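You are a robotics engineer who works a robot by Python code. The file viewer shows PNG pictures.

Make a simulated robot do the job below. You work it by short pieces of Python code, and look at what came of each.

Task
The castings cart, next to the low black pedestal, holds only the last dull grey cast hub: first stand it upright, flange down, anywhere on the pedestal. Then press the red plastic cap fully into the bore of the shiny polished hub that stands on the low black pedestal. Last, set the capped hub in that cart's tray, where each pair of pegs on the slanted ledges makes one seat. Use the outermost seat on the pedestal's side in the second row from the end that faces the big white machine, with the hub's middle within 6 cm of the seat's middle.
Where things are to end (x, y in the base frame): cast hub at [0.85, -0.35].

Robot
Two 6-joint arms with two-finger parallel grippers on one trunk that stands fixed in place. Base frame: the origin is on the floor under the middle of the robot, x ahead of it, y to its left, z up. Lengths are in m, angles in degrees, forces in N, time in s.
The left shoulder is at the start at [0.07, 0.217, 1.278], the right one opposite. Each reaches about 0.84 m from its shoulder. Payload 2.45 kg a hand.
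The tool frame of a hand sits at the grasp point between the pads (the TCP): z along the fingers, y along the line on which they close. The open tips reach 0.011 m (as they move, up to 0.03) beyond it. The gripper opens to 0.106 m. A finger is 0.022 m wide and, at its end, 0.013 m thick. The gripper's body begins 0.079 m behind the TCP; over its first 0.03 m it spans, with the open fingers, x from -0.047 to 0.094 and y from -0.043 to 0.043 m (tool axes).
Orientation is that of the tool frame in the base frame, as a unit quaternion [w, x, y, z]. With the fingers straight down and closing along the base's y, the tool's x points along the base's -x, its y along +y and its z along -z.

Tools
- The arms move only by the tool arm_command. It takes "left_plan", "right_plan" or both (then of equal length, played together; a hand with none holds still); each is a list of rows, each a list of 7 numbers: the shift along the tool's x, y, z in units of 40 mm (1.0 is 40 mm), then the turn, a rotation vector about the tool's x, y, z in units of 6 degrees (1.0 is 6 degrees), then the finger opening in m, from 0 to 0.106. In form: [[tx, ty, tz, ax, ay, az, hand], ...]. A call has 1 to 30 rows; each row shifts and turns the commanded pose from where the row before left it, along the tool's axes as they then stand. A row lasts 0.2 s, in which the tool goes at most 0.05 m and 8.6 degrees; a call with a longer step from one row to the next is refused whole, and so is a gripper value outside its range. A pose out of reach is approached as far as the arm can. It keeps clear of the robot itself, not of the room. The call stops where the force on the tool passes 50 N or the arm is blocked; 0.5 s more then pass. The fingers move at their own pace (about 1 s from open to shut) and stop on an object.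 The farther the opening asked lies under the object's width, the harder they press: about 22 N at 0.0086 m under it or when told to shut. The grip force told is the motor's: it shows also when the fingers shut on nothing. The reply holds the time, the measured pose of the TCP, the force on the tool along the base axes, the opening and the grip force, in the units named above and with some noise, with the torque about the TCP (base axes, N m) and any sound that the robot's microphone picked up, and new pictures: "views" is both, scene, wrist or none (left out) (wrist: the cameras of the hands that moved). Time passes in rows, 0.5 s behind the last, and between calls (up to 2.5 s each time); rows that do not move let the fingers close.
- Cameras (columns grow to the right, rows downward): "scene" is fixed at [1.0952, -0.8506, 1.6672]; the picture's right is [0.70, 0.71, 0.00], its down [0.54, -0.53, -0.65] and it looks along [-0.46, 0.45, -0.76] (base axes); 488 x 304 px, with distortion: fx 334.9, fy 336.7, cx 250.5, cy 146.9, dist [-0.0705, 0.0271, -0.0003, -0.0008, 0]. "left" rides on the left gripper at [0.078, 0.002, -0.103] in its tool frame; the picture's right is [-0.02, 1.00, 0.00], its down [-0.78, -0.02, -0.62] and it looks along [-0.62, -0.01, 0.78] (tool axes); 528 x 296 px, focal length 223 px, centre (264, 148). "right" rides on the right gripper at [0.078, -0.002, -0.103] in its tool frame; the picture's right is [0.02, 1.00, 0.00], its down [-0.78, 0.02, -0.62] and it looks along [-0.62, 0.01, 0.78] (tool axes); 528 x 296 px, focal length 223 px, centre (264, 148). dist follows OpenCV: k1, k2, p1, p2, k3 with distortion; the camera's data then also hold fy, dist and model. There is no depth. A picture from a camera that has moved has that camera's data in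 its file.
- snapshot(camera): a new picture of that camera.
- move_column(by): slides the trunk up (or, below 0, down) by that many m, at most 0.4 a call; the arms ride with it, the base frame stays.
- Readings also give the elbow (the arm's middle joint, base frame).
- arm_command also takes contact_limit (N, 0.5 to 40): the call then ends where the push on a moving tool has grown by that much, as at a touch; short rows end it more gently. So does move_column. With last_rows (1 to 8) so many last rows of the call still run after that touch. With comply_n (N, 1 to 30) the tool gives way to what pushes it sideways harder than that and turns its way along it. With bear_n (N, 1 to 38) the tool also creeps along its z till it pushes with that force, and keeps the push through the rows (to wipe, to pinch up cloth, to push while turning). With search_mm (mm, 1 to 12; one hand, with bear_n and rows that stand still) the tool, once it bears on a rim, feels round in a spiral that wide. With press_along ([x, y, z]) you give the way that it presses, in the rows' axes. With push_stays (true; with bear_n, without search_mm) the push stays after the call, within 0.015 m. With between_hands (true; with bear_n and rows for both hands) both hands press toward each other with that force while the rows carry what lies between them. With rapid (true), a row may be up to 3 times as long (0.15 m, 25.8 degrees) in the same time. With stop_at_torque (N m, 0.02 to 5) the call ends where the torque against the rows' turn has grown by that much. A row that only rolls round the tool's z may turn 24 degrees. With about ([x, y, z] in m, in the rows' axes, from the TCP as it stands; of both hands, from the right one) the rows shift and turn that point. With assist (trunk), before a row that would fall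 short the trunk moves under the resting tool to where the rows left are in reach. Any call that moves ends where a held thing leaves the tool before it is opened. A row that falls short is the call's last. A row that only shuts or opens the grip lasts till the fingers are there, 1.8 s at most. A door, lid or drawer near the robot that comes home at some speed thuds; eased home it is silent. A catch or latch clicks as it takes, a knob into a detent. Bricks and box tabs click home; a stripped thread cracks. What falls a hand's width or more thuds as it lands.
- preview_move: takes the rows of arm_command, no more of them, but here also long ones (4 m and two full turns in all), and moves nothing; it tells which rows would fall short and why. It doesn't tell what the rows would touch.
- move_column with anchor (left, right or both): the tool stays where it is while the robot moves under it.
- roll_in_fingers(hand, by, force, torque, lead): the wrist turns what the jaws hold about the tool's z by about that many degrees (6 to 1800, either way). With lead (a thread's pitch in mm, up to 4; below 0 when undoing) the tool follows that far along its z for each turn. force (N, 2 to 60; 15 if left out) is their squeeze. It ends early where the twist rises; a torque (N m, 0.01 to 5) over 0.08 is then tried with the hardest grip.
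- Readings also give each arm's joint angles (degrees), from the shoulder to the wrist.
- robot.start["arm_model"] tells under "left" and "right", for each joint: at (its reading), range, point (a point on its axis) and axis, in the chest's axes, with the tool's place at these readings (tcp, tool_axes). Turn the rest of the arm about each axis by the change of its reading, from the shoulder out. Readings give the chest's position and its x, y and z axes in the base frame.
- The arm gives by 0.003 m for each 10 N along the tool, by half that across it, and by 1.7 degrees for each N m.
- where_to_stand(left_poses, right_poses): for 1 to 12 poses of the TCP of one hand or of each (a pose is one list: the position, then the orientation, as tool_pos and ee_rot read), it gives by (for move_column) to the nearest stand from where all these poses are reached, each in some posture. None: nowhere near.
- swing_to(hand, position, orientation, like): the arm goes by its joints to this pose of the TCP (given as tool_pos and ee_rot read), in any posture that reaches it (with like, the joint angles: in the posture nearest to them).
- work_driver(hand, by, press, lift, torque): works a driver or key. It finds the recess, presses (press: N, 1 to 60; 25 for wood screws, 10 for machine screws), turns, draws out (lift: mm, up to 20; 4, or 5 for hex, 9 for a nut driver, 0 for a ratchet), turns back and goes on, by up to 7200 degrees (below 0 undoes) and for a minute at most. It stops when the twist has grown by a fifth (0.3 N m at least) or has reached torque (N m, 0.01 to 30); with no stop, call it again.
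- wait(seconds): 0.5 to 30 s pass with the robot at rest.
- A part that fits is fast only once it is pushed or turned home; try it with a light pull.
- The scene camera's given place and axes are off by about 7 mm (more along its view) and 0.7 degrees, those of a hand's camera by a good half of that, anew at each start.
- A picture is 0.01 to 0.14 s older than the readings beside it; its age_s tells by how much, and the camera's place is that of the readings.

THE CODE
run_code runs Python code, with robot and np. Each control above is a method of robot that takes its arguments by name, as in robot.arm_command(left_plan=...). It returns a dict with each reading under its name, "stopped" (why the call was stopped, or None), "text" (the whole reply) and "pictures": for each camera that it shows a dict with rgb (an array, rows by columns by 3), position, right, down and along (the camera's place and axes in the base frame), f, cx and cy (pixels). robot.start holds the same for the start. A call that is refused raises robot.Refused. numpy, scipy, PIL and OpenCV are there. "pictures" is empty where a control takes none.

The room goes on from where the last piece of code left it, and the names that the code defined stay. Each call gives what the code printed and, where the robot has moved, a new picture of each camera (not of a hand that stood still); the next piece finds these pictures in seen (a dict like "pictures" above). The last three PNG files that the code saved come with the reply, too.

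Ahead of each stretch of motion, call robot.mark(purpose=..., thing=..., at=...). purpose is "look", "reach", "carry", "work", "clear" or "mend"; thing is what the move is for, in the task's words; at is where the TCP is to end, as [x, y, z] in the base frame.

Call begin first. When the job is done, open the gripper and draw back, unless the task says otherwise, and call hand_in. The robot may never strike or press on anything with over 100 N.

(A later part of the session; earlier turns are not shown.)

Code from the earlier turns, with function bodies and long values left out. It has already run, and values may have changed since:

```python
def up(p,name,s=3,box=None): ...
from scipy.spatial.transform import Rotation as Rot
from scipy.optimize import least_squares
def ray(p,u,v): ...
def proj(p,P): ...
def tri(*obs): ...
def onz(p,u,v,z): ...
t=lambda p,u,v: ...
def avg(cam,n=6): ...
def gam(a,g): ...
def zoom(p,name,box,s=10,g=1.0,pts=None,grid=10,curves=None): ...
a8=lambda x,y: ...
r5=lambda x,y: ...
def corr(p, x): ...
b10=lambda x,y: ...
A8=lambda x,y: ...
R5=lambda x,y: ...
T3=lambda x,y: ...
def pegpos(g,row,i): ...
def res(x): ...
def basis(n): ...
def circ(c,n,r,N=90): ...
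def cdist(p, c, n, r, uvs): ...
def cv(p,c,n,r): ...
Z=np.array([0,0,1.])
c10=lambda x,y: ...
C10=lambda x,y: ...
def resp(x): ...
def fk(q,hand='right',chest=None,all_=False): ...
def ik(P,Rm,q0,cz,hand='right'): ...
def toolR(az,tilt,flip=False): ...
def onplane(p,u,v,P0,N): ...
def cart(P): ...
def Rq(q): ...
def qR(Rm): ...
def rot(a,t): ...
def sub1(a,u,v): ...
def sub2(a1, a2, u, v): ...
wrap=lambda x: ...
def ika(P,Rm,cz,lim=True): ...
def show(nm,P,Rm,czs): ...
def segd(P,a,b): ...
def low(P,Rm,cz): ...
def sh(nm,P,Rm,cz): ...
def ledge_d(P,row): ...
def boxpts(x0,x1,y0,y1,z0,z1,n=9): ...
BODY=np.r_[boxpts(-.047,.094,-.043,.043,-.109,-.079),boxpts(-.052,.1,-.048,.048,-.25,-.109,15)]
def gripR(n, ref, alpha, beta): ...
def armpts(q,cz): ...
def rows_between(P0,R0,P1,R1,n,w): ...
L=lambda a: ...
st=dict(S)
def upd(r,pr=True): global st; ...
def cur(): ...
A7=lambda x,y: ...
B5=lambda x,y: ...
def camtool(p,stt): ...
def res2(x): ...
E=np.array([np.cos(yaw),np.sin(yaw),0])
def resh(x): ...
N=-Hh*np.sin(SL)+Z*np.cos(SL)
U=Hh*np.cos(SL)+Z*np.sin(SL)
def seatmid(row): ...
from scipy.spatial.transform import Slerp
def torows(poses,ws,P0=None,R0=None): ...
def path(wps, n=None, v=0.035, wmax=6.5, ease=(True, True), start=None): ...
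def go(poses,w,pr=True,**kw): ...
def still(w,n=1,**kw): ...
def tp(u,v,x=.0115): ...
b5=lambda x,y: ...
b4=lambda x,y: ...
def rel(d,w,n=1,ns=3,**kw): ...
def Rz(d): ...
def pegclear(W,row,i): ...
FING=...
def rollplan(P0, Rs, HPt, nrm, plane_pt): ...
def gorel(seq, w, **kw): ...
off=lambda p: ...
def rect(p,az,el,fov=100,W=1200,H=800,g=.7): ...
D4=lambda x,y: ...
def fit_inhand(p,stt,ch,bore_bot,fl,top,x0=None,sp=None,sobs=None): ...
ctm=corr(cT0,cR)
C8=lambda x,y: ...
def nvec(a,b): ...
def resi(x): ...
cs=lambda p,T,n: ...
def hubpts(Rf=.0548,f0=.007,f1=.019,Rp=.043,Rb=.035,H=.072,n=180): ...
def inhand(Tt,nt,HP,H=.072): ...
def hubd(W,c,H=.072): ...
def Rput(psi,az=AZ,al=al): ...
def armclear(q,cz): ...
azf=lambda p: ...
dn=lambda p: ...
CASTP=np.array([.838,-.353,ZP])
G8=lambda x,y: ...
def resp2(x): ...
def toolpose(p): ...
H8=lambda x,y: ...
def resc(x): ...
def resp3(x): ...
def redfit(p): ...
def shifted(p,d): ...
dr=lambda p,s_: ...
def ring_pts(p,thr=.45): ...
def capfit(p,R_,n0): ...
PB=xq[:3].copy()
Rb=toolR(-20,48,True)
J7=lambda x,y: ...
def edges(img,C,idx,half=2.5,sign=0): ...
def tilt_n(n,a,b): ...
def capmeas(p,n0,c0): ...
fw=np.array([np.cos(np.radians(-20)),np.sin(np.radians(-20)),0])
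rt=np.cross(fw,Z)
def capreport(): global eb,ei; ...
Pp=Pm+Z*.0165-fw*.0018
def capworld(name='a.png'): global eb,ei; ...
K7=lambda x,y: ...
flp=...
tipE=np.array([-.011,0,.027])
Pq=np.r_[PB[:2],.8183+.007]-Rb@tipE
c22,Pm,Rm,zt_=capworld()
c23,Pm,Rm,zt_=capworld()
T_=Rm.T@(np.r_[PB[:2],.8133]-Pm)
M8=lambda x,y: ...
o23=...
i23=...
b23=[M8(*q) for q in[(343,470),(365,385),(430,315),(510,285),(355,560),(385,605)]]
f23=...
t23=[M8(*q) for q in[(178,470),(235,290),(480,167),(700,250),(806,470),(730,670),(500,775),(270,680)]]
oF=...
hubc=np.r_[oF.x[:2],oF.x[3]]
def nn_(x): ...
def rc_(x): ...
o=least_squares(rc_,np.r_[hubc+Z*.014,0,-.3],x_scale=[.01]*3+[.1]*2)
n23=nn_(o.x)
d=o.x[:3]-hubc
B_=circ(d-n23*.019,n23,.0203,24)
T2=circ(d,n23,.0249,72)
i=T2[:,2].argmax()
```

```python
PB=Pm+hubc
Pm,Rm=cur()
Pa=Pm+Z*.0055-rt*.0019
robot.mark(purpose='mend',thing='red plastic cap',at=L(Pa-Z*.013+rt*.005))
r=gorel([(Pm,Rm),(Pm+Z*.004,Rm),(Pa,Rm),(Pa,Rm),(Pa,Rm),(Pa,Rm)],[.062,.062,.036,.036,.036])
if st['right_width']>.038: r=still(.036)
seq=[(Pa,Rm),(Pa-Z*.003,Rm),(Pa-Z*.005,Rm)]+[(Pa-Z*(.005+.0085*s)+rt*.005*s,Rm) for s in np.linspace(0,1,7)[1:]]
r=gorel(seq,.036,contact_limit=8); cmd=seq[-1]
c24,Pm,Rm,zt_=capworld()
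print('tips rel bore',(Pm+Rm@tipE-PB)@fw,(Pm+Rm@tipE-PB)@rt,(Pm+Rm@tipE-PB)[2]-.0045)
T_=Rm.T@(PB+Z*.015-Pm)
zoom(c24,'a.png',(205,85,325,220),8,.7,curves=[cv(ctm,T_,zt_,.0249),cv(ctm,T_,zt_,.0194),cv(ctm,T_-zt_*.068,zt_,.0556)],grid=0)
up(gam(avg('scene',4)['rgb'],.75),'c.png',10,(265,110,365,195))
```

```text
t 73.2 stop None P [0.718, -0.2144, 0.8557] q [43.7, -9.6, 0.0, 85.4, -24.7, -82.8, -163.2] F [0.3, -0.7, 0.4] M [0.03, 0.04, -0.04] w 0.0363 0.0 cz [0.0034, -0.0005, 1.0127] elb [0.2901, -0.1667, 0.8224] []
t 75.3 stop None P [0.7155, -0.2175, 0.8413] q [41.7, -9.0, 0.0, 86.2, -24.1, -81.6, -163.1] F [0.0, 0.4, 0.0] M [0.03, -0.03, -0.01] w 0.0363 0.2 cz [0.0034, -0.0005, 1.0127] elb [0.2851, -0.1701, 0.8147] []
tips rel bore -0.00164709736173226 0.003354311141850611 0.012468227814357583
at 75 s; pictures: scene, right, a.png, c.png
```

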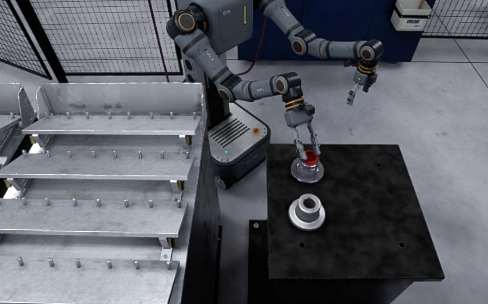

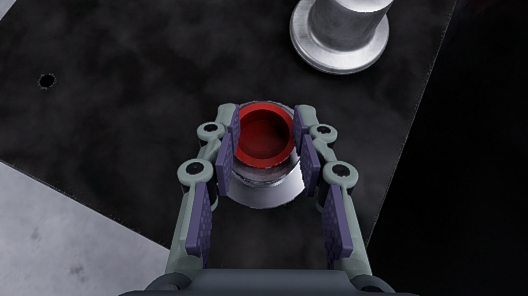

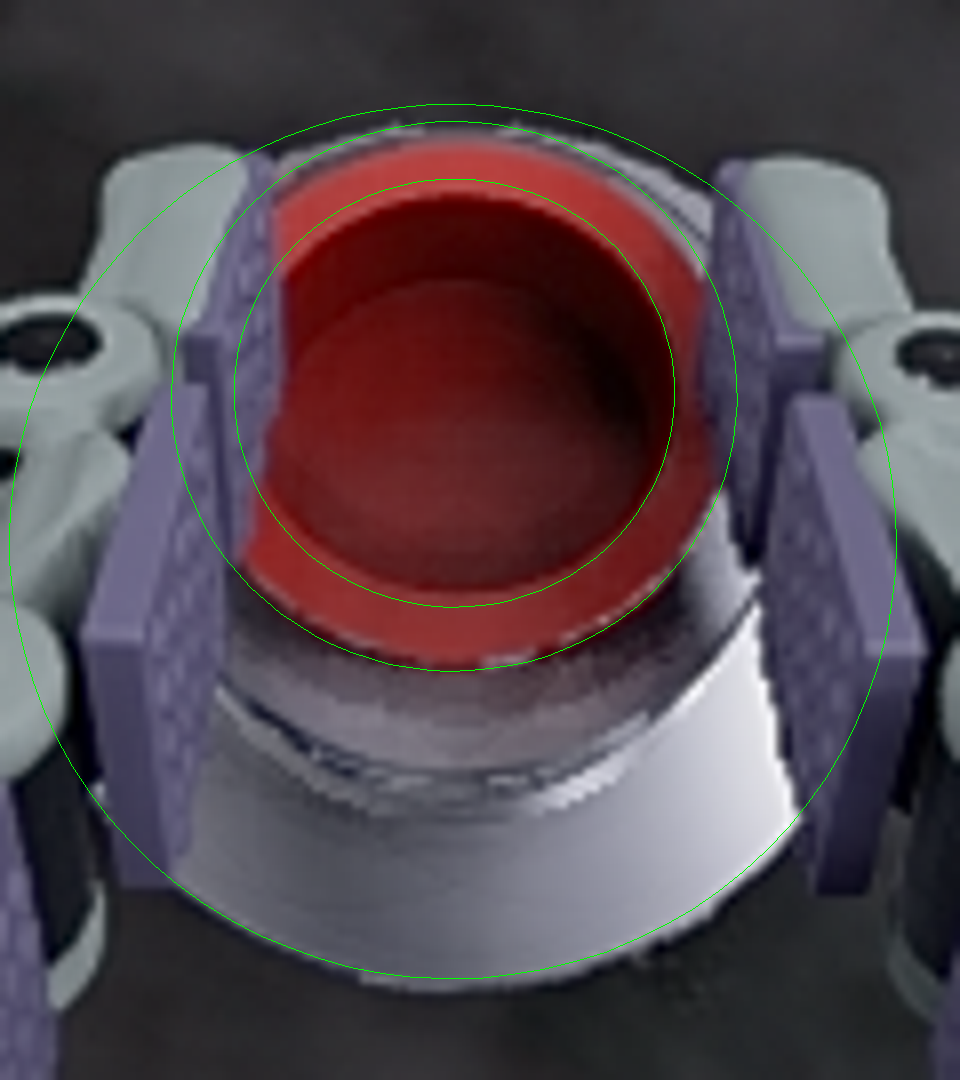

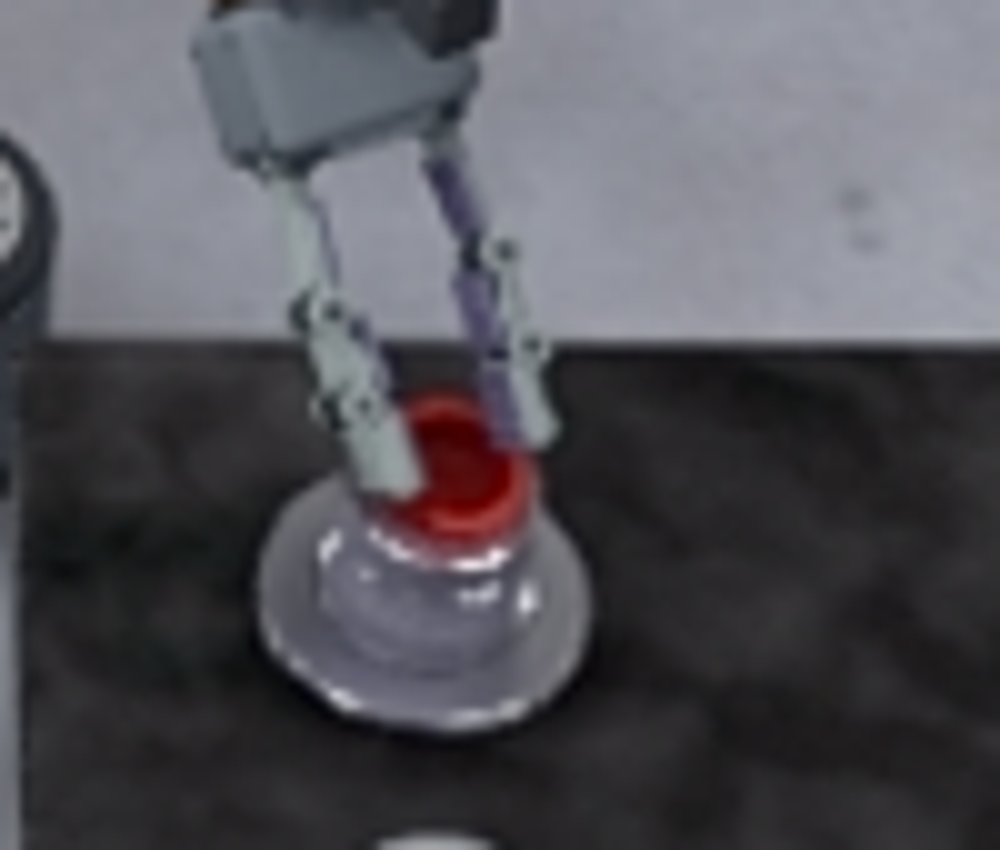

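```python
o24=[M8(*q) for q in[(280,208),(370,158),(460,142),(570,162),(660,228),(700,285),(712,500),(650,590),(560,645),(455,660),(340,635),(250,565)]]
i24=[M8(*q) for q in[(290,275),(370,213),(460,194),(555,217),(630,285),(663,395),(635,500),(555,570),(455,592),(360,570),(285,505)]]
b24=[M8(*q) for q in[(295,385),(345,315),(400,286),(460,277),(520,287)]]
f24=[M8(*q) for q in[(180,885),(300,960),(440,992),(580,975),(700,915),(795,822),(285,160),(440,124),(600,140),(710,200)]]
oF=least_squares(lambda x:cdist(ctm,Rm.T@x[:3],zt_,.0556,f24),np.r_[PB[:2],.745]-Pm,x_scale=.01); hubc=oF.x+Z*.053; print('hub',Pm+oF.x,np.std(oF.fun))
def rc_(x):
    c=Rm.T@x[:3]; n=Rm.T@nn_(x); return np.r_[cdist(ctm,c,n,.0249,o24),cdist(ctm,c,n,.0194,i24),cdist(ctm,c-n*.0175,n,.0186,b24)*.6]
o=least_squares(rc_,np.r_[hubc+Z*.01,0,0],x_scale=[.01]*3+[.1]*2); n24=nn_(o.x); d=o.x[:3]-hubc
print('cap top',Pm+o.x[:3],'rel bore fw,rt,z',d@fw,d@rt,d[2],'tilt',np.degrees(np.arccos(n24[2])),'dir',n24@fw,n24@rt,np.std(o.fun))
e=Rm@tipE-o.x[:3]; print('tips rel cap',e@fw,e@rt,e[2])
```

```text
hub [ 0.7289 -0.2194  0.7424] 0.44731267341989384
cap top [ 0.7317 -0.2201  0.8066] rel bore fw,rt,z 0.0028179695070239636 -0.0003166319828972968 0.011247487364675103 tilt 4.848815220071915 dir 0.0838673582640906 -0.010537932393167315 0.37315693420989554
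tips rel cap -0.0031747900692456294 0.003008373702244411 0.0085560694712872
at 75 s; pictures: none, as the robot has not moved
```

```python
PB=Pm+hubc
Pm,Rm=cur(); Pa=Pm-rt*.003
robot.mark(purpose='work',thing='red plastic cap',at=L(Pa-Z*.0106))
seq=[(Pm,Rm),(Pm-rt*.002-Z*.001,Rm),(Pa-Z*.003,Rm)]+[(Pa-Z*z+fw*max(0,z-.007)*.1,Rm) for z in np.arange(.005,.0361,.0016)]
r=gorel(seq,.036,contact_limit=30)
print(r['text'].split('right_tool_pos')[1])
c25,Pm,Rm,zt_=capworld()
print('tips rel bore',(Pm+Rm@tipE-PB)@fw,(Pm+Rm@tipE-PB)@rt,'over contact height',Pm[2]-.8277)
T_=Rm.T@(PB+Z*.003-Pm)
zoom(c25,'a.png',(205,75,325,220),8,.7,curves=[cv(ctm,T_,zt_,.0249),cv(ctm,T_,zt_,.0194),cv(ctm,T_-zt_*.056,zt_,.0556)],grid=0)
up(gam(avg('scene',4)['rgb'],.75),'c.png',10,(265,110,365,195))
```

```text
t 80.1 stop stopped in row 22 (right hand): the force on the tool changed by as much as was asked; the commanded pose now lies on the row's line, as far along as the tool got P [0.7176, -0.2146, 0.8309] q [39.5, -9.7, 0.0, 86.1, -25.8, -77.4, -162.4] F [-2.8, 1.1, 4.1] M [-0.04, 0.05, -0.03] w 0.0363 0.1 cz [0.003, 0.001, 1.013] elb [0.2789, -0.1647, 0.8064] ['heard: snap']
: [0.7176, -0.2146, 0.8309]
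right_ee_rot: [0.076, 0.89, -0.161, 0.421]
right_force: [-2.8, 1.1, 4.1]
right_moment: [-0.04, 0.05, -0.03]
right_width: 0.0363
right_grasp_force: 0.1
right_joint angles: [39.5, -9.7, 0.0, 86.1, -25.8, -77.4, -162.4]
right_elbow: [0.2789, -0.1647, 0.8064]
right joints allow a turn about the tool's z of: [330.0, -10.0]
trunk travel left (down, up): [-0.486, 0.454]
chest position: [0.003, 0.001, 1.013]
chest axes: [[1.0, -0.0001, -0.0025], [0.0001, 1.0, -0.0005], [0.0025, 0.0005, 1.0]]
heard: snap
stopped in row 22 (right hand): the force on the tool changed by as much as was asked; the commanded pose now lies on the row's line, as far along as the tool got
tips rel bore 0.001640022007225847 -0.0006334203390906496 over contact height 0.0031999999999999806
at 80 s; pictures: scene, right, a.png, c.png
```

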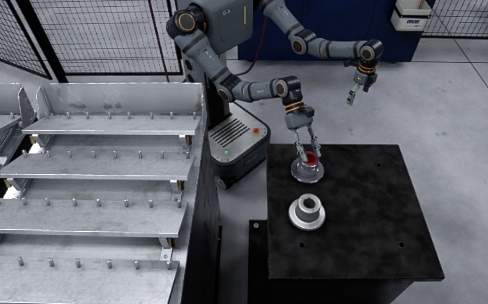

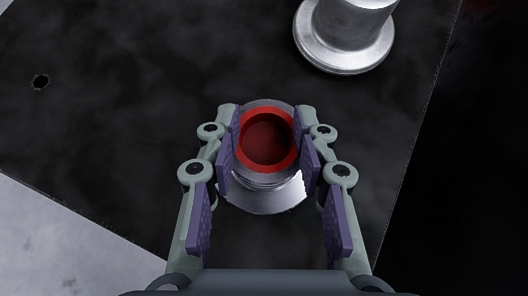

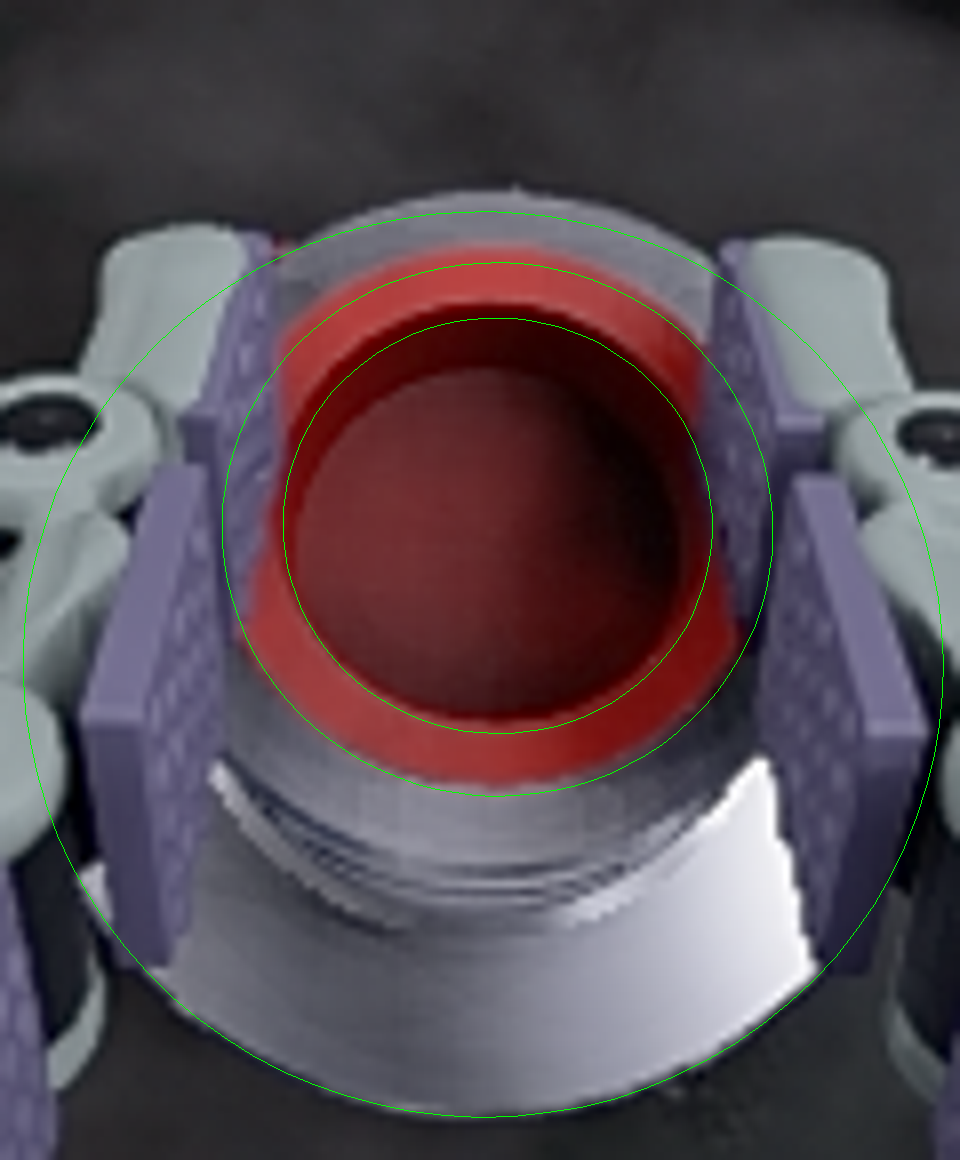

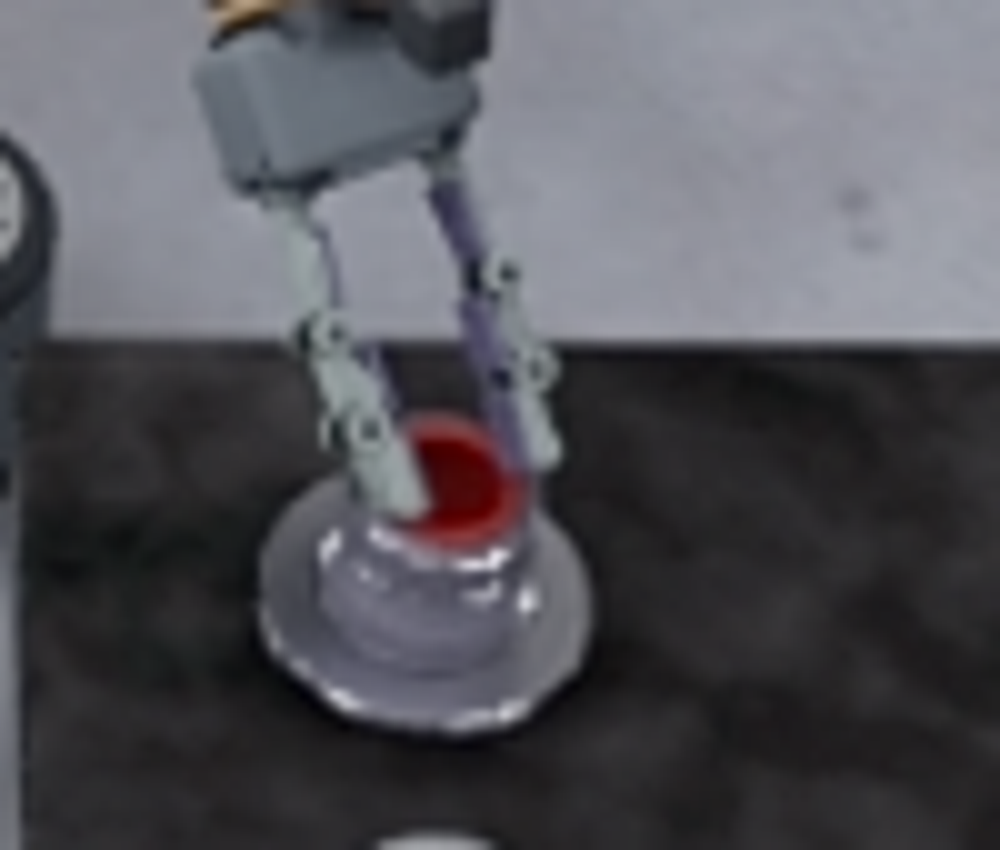

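```python
AL2=38; Rh=toolR(-20,AL2,True); Z0=.007
Pm,Rm=cur()
Ph_=np.r_[PB[:2],.7735]-Rh[:,2]*Z0; print(Ph_); sh('grip',Ph_,Rh,1.0127)
Pu=Ph_+Z*.062
robot.mark(purpose='reach',thing='polished hub',at=L(Ph_))
ps=path([(Pm+Z*.008,Slerp([0,1],Rot.from_matrix([Rm,Rh]))(.3).as_matrix()),(Pu,Rh)],n=5)
r=go(ps,.092); cmd=ps[-1]
c26,Pm,Rm,zt_=capworld(); st26=dict(st)
T_=Rm.T@(PB+Z*.003-Pm)
zoom(c26,'a.png',(195,70,335,225),7,.7,curves=[cv(ctm,T_-zt_*.056,zt_,.0556)],grid=10)
up(gam(avg('scene',5)['rgb'],.75),'c.png',12,(275,125,345,195))
```

```text
[ 0.7249 -0.218   0.779 ]
grip 1.0127 d 0.535 ([45, -6, 0, 73, -18, -82, -160], np.float64(0.152))
t 81.7 stop None P [0.7267, -0.2184, 0.8388] q [51.1, -5.7, 0.0, 74.2, -17.2, -89.5, -162.0] F [0.0, -0.4, 0.0] M [-0.03, 0.01, 0.02] w 0.0923 0.2 cz [0.0035, 0.0002, 1.0127] elb [0.3204, -0.1868, 0.8513] []
at 82 s; pictures: scene, right, a.png, c.png
```

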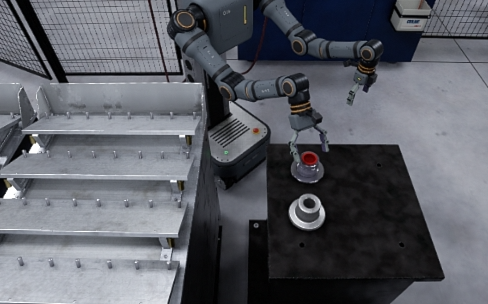

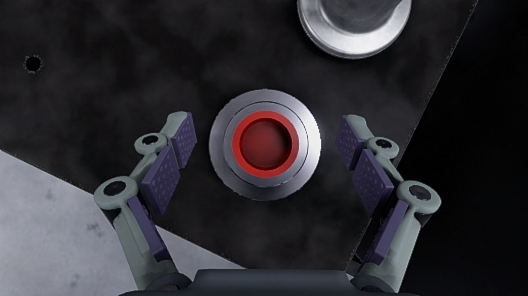

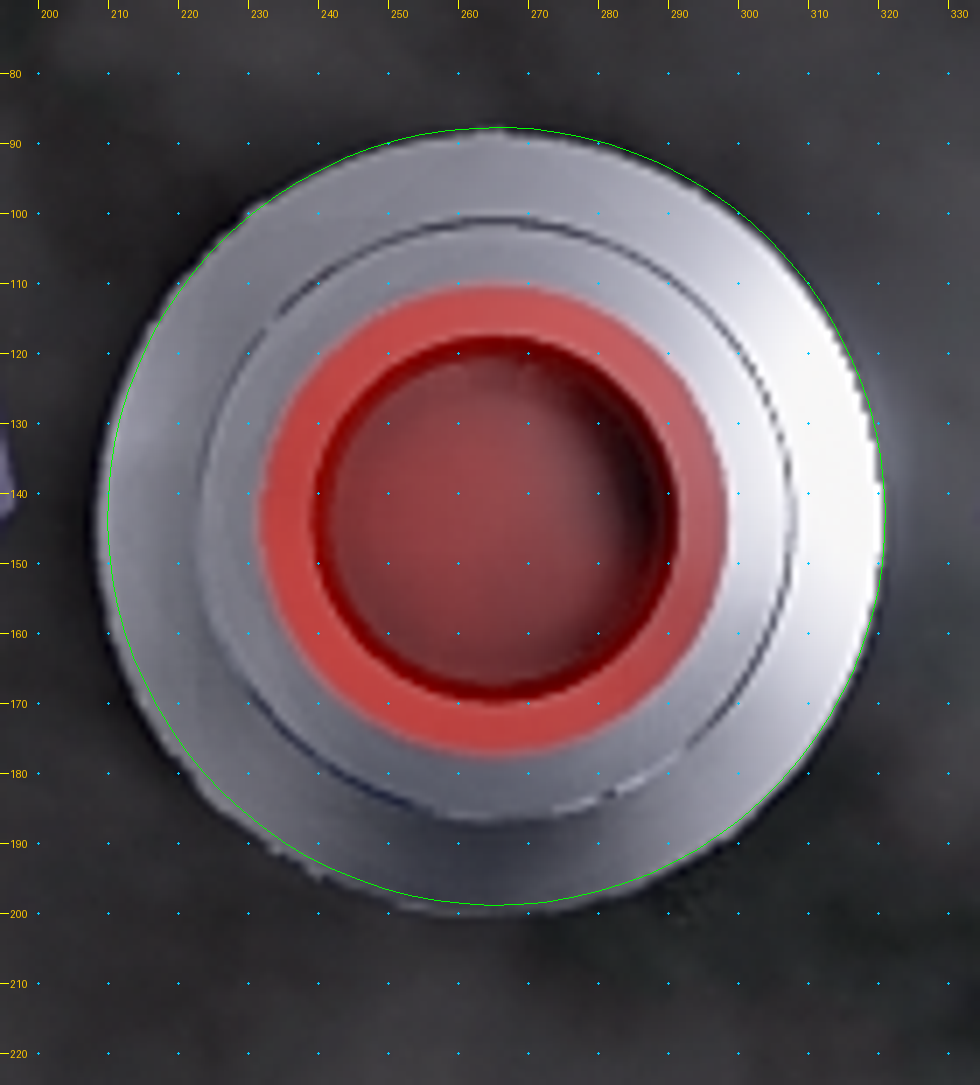

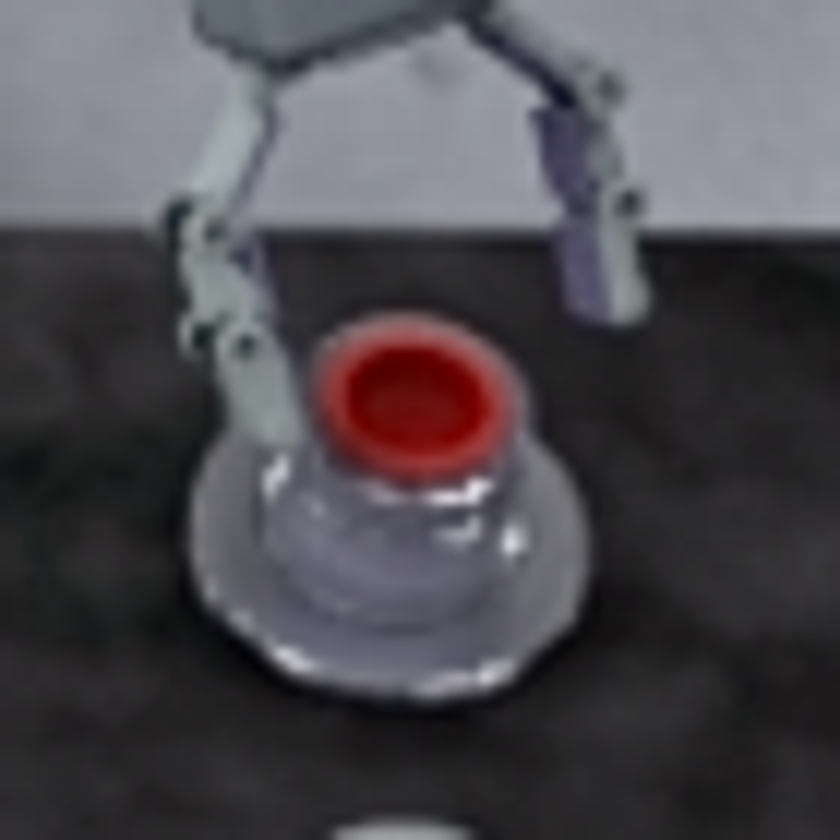

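```python
Gc=c26['rgb'][...,1].astype(float)
N7=lambda x,y:(195+x/7,70+y/7)
ci26=[N7(*q) for q in[(311,520),(365,390),(495,336),(625,390),(680,520),(625,650),(495,704),(365,650)]]
to26=[N7(*q) for q in[(200,520),(285,308),(495,220),(705,308),(793,520),(705,735),(495,822),(283,732)]]
f26=[N7(*q) for q in[(97,520),(215,240),(495,129),(772,243),(885,520),(770,800),(490,914),(210,805)]]
for nm,pts,R_ in(('cap',ci26,.0194),('top',to26,.0318),('flange',f26,.0556)):
    o=least_squares(lambda x:cdist(ctm,Rm.T@x,zt_,R_,pts),np.r_[PB[:2],.78]-Pm,x_scale=.01); print(nm,Pm+o.x,np.std(o.fun))
    if nm=='top': HT_=Pm+o.x
Ph_=np.r_[HT_[:2],.7735]-Rh[:,2]*Z0
Tt2=Rh.T@(np.r_[HT_[:2],.7985]-Ph_); nt2=Rh.T@Z; HPt2=inhand(Tt2,nt2,hubpts(Rf=.0553,f0=.007,f1=.018))
def Rpol(psi):
    tl=np.degrees(np.arctan2(np.tan(np.radians(AL2)),np.cos(np.radians(psi))))
    return toolR(np.interp(psi,[0,75],[-20,-30]),tl,True)@Rz(psi)
ps3=np.r_[np.arange(0,61,5.),64,68,72,75]
pl3=rollplan(Ph_,[Rpol(p) for p in ps3],HPt2,Z,np.array([0,0,.7265]))
for p,(P,Rm_) in zip(ps3,pl3):
    q=low(P,Rm_,1.0127); W=P+HPt2@Rm_.T
    print(p,P,np.round(q).astype(int),round(armclear(q,1.0127),3),'cast %.3f'%hubd(np.r_[W,P+BODY@Rm_.T,P+FING@Rm_.T],CASTP),'z %.3f'%((P+np.r_[BODY,FING]@Rm_.T)[:,2].min()-.727),'need %.2f'%np.sqrt(1-Rm_[2,1]**2),W[W[:,2].argmin()])
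S5=seatmid(5)+U*.048; print('seat',S5)
for cz in(1.30,1.34,1.38,1.42):
  for psi,tl in((0,63),(40,66),(75,72)):
    Rs=toolR(-45,tl,True)@Rz(psi); P=S5+N*(.047+.02*(psi>0))-E*.0006*psi+U*.0004*psi
    print(cz,psi,[(np.round(q).astype(int).tolist(),round(armclear(q,cz),3)) for q in ika(P,Rs,cz) if abs(q[4])<90])
```

```text
cap [ 0.7283 -0.2183  0.8011] 0.046501544268845674
top [ 0.7281 -0.2183  0.7996] 0.23807117662986013
flange [ 0.7284 -0.2183  0.7456] 0.2691779552637931
0.0 [ 0.7241 -0.2169  0.779 ] [  45   -6    0   73  -18  -82 -160] 0.153 cast 0.064 z 0.026 need 1.00 [ 0.7685 -0.233   0.7265]
5.0 [ 0.7262 -0.2206  0.7813] [  45   -6    0   72  -19  -82 -155] 0.152 cast 0.060 z 0.025 need 1.00 [ 0.7134 -0.2589  0.7265]
10.0 [ 0.7277 -0.2244  0.7834] [  46   -6    0   72  -19  -82 -149] 0.15 cast 0.057 z 0.025 need 0.99 [ 0.7134 -0.2589  0.7265]
15.0 [ 0.7286 -0.2283  0.7853] [  46   -5    0   72  -19  -82 -144] 0.149 cast 0.053 z 0.024 need 0.99 [ 0.7134 -0.2589  0.7265]
20.0 [ 0.7289 -0.2323  0.7871] [  45   -5    0   72  -20  -81 -138] 0.147 cast 0.050 z 0.023 need 0.98 [ 0.7134 -0.2589  0.7265]
25.0 [ 0.7285 -0.2362  0.7888] [  45   -5    0   73  -20  -81 -133] 0.146 cast 0.047 z 0.023 need 0.96 [ 0.7134 -0.2589  0.7265]
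30.0 [ 0.7273 -0.2401  0.7904] [  44   -5    0   75  -21  -80 -127] 0.146 cast 0.044 z 0.022 need 0.94 [ 0.7134 -0.2589  0.7265]
35.0 [ 0.7253 -0.2439  0.7917] [  43   -5    0   76  -22  -79 -122] 0.146 cast 0.041 z 0.021 need 0.92 [ 0.7134 -0.2589  0.7265]
40.0 [ 0.7226 -0.2474  0.7929] [  41   -5    0   78  -24  -78 -117] 0.147 cast 0.039 z 0.019 need 0.89 [ 0.7134 -0.2589  0.7265]
45.0 [ 0.7191 -0.2506  0.7938] [  39   -6    0   81  -25  -76 -111] 0.149 cast 0.038 z 0.018 need 0.85 [ 0.7134 -0.2589  0.7265]
50.0 [ 0.7151 -0.2542  0.795 ] [  37   -6    0   83  -27  -74 -106] 0.151 cast 0.038 z 0.017 need 0.81 [ 0.7023 -0.2653  0.7265]
55.0 [ 0.7102 -0.2574  0.7962] [  34   -7    0   86  -30  -72 -100] 0.154 cast 0.040 z 0.016 need 0.75 [ 0.7023 -0.2653  0.7265]
60.0 [ 0.7043 -0.2601  0.7969] [ 31  -7   0  89 -33 -68 -94] 0.158 cast 0.044 z 0.015 need 0.68 [ 0.7023 -0.2653  0.7265]
64.0 [ 0.6989 -0.2618  0.7969] [ 29  -8   0  91 -35 -65 -89] 0.162 cast 0.048 z 0.014 need 0.62 [ 0.7023 -0.2653  0.7265]
68.0 [ 0.693  -0.2633  0.7966] [ 26  -9   0  93 -39 -61 -83] 0.166 cast 0.053 z 0.013 need 0.55 [ 0.6999 -0.266   0.7265]
72.0 [ 0.6866 -0.2644  0.7957] [ 23 -10   0  94 -43 -56 -77] 0.171 cast 0.058 z 0.011 need 0.47 [ 0.6999 -0.266   0.7265]
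75.0 [ 0.6815 -0.265   0.7946] [ 20 -11   0  95 -47 -52 -71] 0.174 cast 0.062 z 0.009 need 0.40 [ 0.6999 -0.266   0.7265]
seat [ 0.524  -0.6026  0.9175]
1.3 0 [([-14, 56, 0, 98, -9, -51, -99], np.float64(0.077)), ([-63, 124, 0, 98, 4, -54, -25], np.float64(0.085))]
1.3 40 [([-23, 68, 0, 100, -9, -51, -45], np.float64(0.097)), ([-55, 112, 0, 100, -2, -55, 4], np.float64(0.097))]
1.3 75 [([-26, 70, 0, 97, -19, -49, 0], np.float64(0.087)), ([-58, 110, 0, 97, -9, -58, 44], np.float64(0.088))]
1.34 0 [([-11, 47, 0, 91, -15, -46, -102], np.float64(0.077))]
1.34 40 [([-17, 56, 0, 94, -16, -46, -52], np.float64(0.094))]
1.34 75 [([-19, 57, 0, 91, -27, -43, -7], np.float64(0.084))]
1.38 0 [([-9, 41, 0, 84, -22, -41, -102], np.float64(0.078))]
1.38 40 [([-13, 47, 0, 87, -23, -41, -54], np.float64(0.094))]
1.38 75 [([-14, 48, 0, 83, -35, -38, -7], np.float64(0.083))]
1.42 0 [([-5, 35, 0, 75, -30, -35, -99], np.float64(0.08))]
1.42 40 [([-10, 40, 0, 79, -31, -35, -53], np.float64(0.095))]
1.42 75 [([-10, 41, 0, 74, -46, -32, -4], np.float64(0.084))]
at 82 s; pictures: none, as the robot has not moved
```

```python
Pm,Rm=cur()
ps=path([(Ph_+Z*.008,Rh)],n=4,ease=(True,False))
r=go(ps,.092)
r=gorel([ps[-1],(Ph_+Z*.004,Rh),(Ph_,Rh)],.092,contact_limit=6)
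print(cur()[0]-Ph_)
assert r['stopped'] is None
r=still(0.0)
r27=avg('right',3); st27=dict(st)
assert .06<r['right_width']<.072 and abs(r['right_force'][2])<6
off=lambda p:np.interp(p,[0,5,35,50,60,64,68,72,75],[.002,.0035,.0045,.0055,.007,.008,.011,.018,.03])
seqA=[(Ph_,Rh)]+[(P+Z*off(p),Rm_) for p,(P,Rm_) in zip(ps3,pl3)]
robot.mark(purpose='carry',thing='capped hub',at=L(S5+N*.047))
r=gorel(seqA[:10]+[seqA[9]],0.0)
print('sag',cur()[0]-seqA[9][0])
r28=avg('right',3); s28=avg('scene',3); st28=dict(st)
im=np.concatenate([r27['rgb'][30:296,130:400],r28['rgb'][30:296,130:400]],1); up(gam(im,.8),'a.png',3)
up(gam(s28['rgb'],.75),'c.png',8,(245,100,365,215))
```

```text
t 83.1 stop None P [0.7248, -0.2188, 0.7857] q [45.3, -6.2, 0.0, 74.4, -18.5, -83.9, -161.1] F [-0.2, -0.4, 0.2] M [0.0, 0.03, 0.0] w 0.0923 0.1 cz [0.0034, 0.0002, 1.0127] elb [0.3017, -0.1858, 0.8235] []
t 84.0 stop None P [0.7244, -0.217, 0.7776] q [44.6, -6.2, 0.0, 74.0, -18.6, -82.9, -160.8] F [-1.0, 0.3, -0.3] M [0.0, 0.02, 0.02] w 0.0923 0.1 cz [0.0034, 0.0002, 1.0127] elb [0.3001, -0.1824, 0.8238] []
[ 0.0003 -0.0001 -0.0014]
t 85.7 stop None P [0.7243, -0.2171, 0.7774] q [44.5, -6.3, 0.0, 74.1, -18.8, -83.0, -160.9] F [1.8, -0.1, 0.8] M [-0.3, 0.1, -0.13] w 0.0666 22.0 cz [0.0038, 0.0001, 1.0127] elb [0.2974, -0.1827, 0.8254] []
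t 88.8 stop None P [0.7223, -0.2475, 0.7962] q [41.0, -5.4, 0.0, 80.7, -23.5, -79.7, -118.0] F [-0.2, -0.2, -18.0] M [-0.04, 0.18, 0.02] w 0.0664 21.6 cz [0.0072, -0.0012, 1.0128] elb [0.2885, -0.1886, 0.8088] []
sag [-0.0003 -0.0001 -0.0015]
at 89 s; pictures: scene, right, a.png, c.png
```

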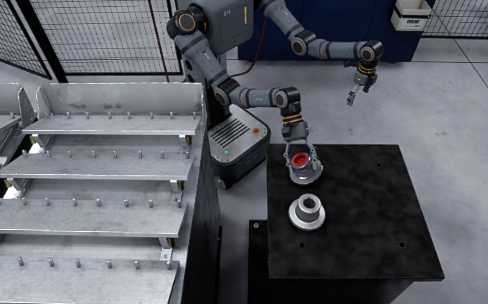

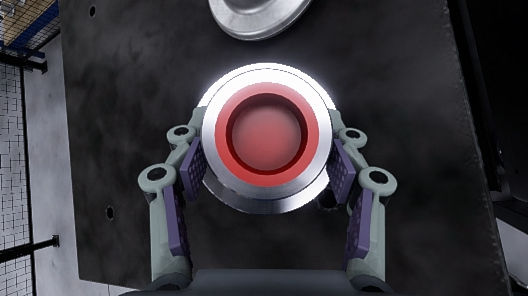

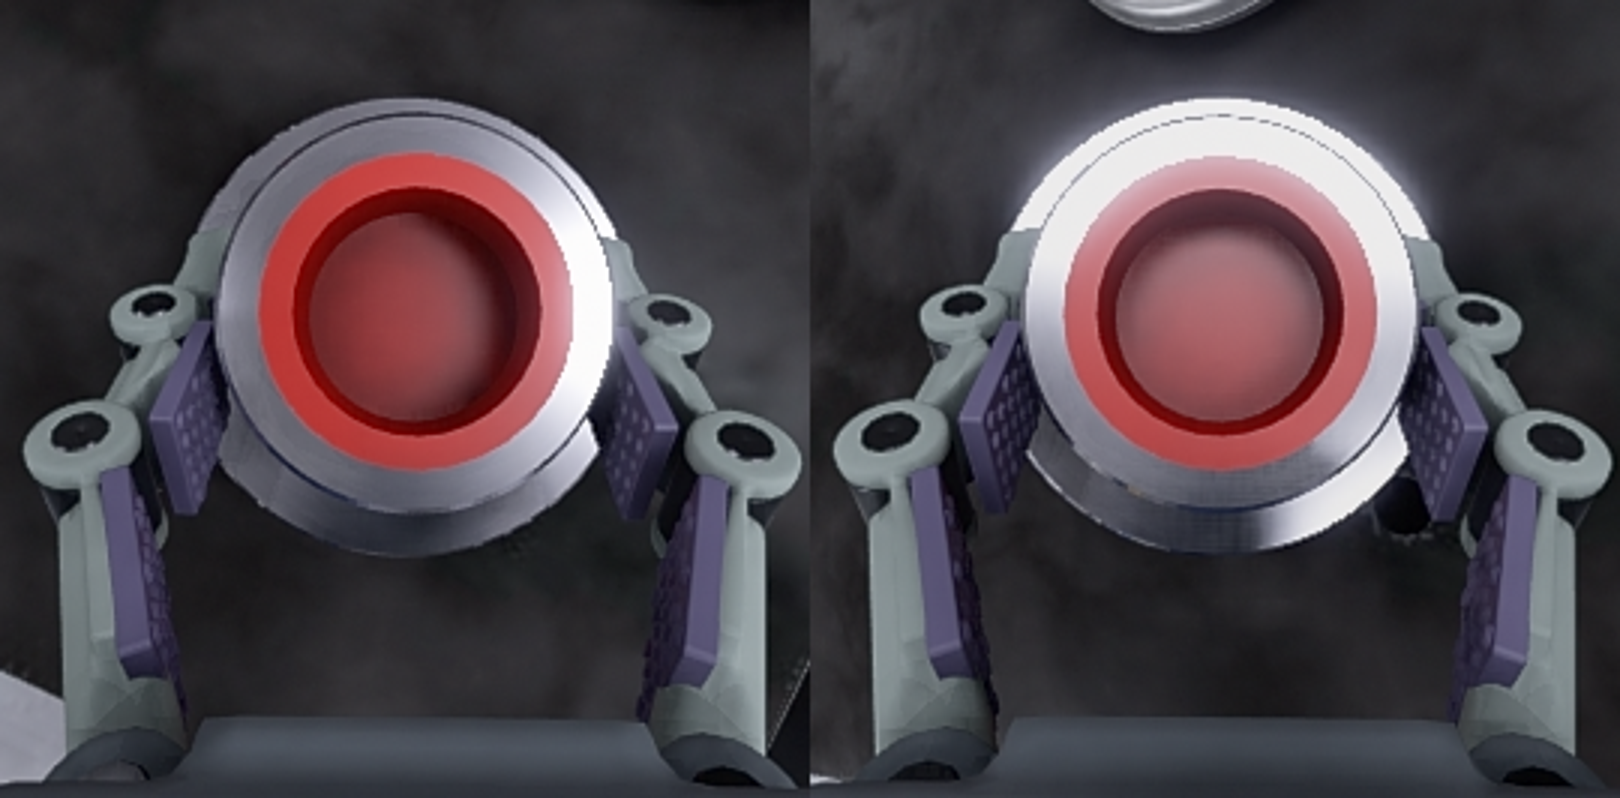

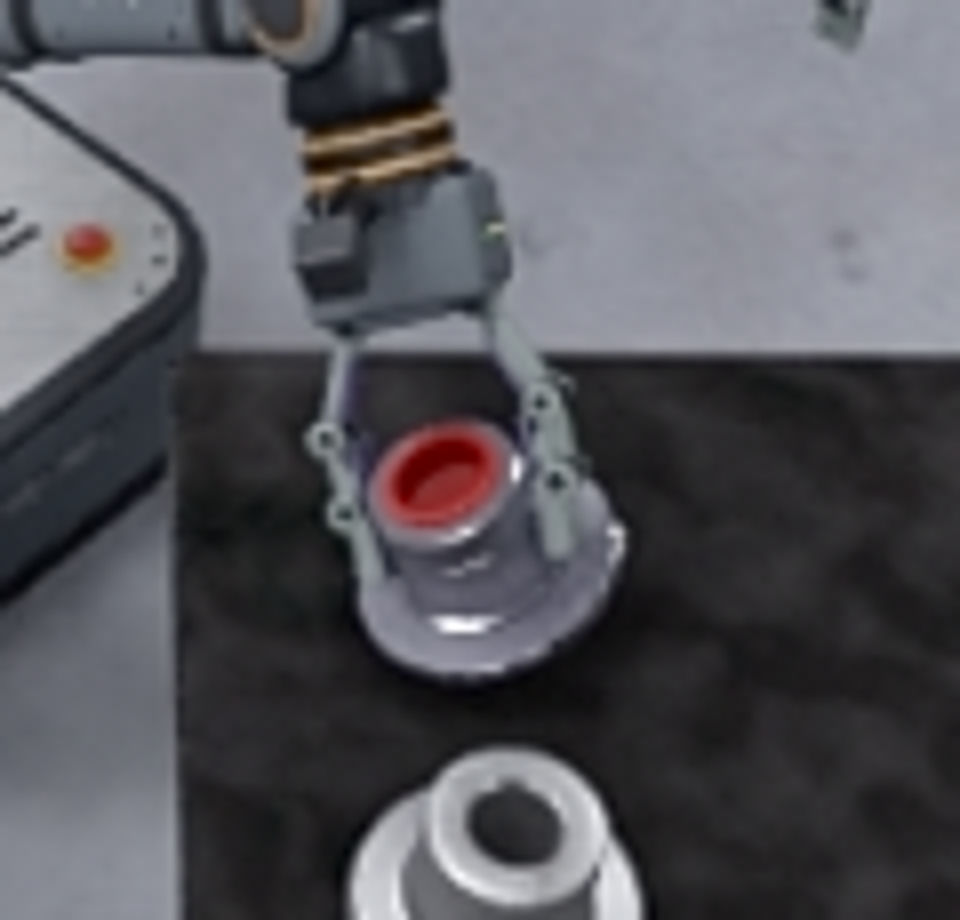

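```python
seq=seqA[9:]+[(seqA[-1][0]+Z*.016,seqA[-1][1])]
r=gorel(seq,0.0); cmd=seq[-1]
print(r['text'].split('right_tool_pos')[1])
print('sag',cur()[0]-cmd[0])
r29=avg('right',4); s29=avg('scene',3); st29=dict(st)
c29=dict(ctm); c29['rgb']=r29['rgb']
zoom(c29,'a.png',(180,50,350,230),6,.8)
up(gam(s29['rgb'],.75),'c.png',8,(235,90,355,205))
```

```text
t 91.3 stop None P [0.6827, -0.2648, 0.8371] q [23.7, -11.4, 0.0, 100.1, -43.2, -58.4, -79.3] F [0.0, 0.0, -16.6] M [0.02, 0.32, 0.04] w 0.0664 21.7 cz [0.007, -0.0013, 1.0128] elb [0.2155, -0.1567, 0.7555] []
: [0.6827, -0.2648, 0.8371]
right_ee_rot: [0.217, -0.503, 0.641, -0.538]
right_force: [0.0, 0.0, -16.6]
right_moment: [0.02, 0.32, 0.04]
right_width: 0.0664
right_grasp_force: 21.7
right_joint angles: [23.7, -11.4, 0.0, 100.1, -43.2, -58.4, -79.3]
right_elbow: [0.2155, -0.1567, 0.7555]
right joints allow a turn about the tool's z of: [250.0, -90.0]
trunk travel left (down, up): [-0.486, 0.454]
chest position: [0.007, -0.0013, 1.0128]
chest axes: [[1.0, 0.0, -0.0067], [0.0, 1.0, 0.001], [0.0067, -0.001, 1.0]]
sag [ 0.0012  0.0002 -0.0035]
at 91 s; pictures: scene, right, a.png, c.png
```

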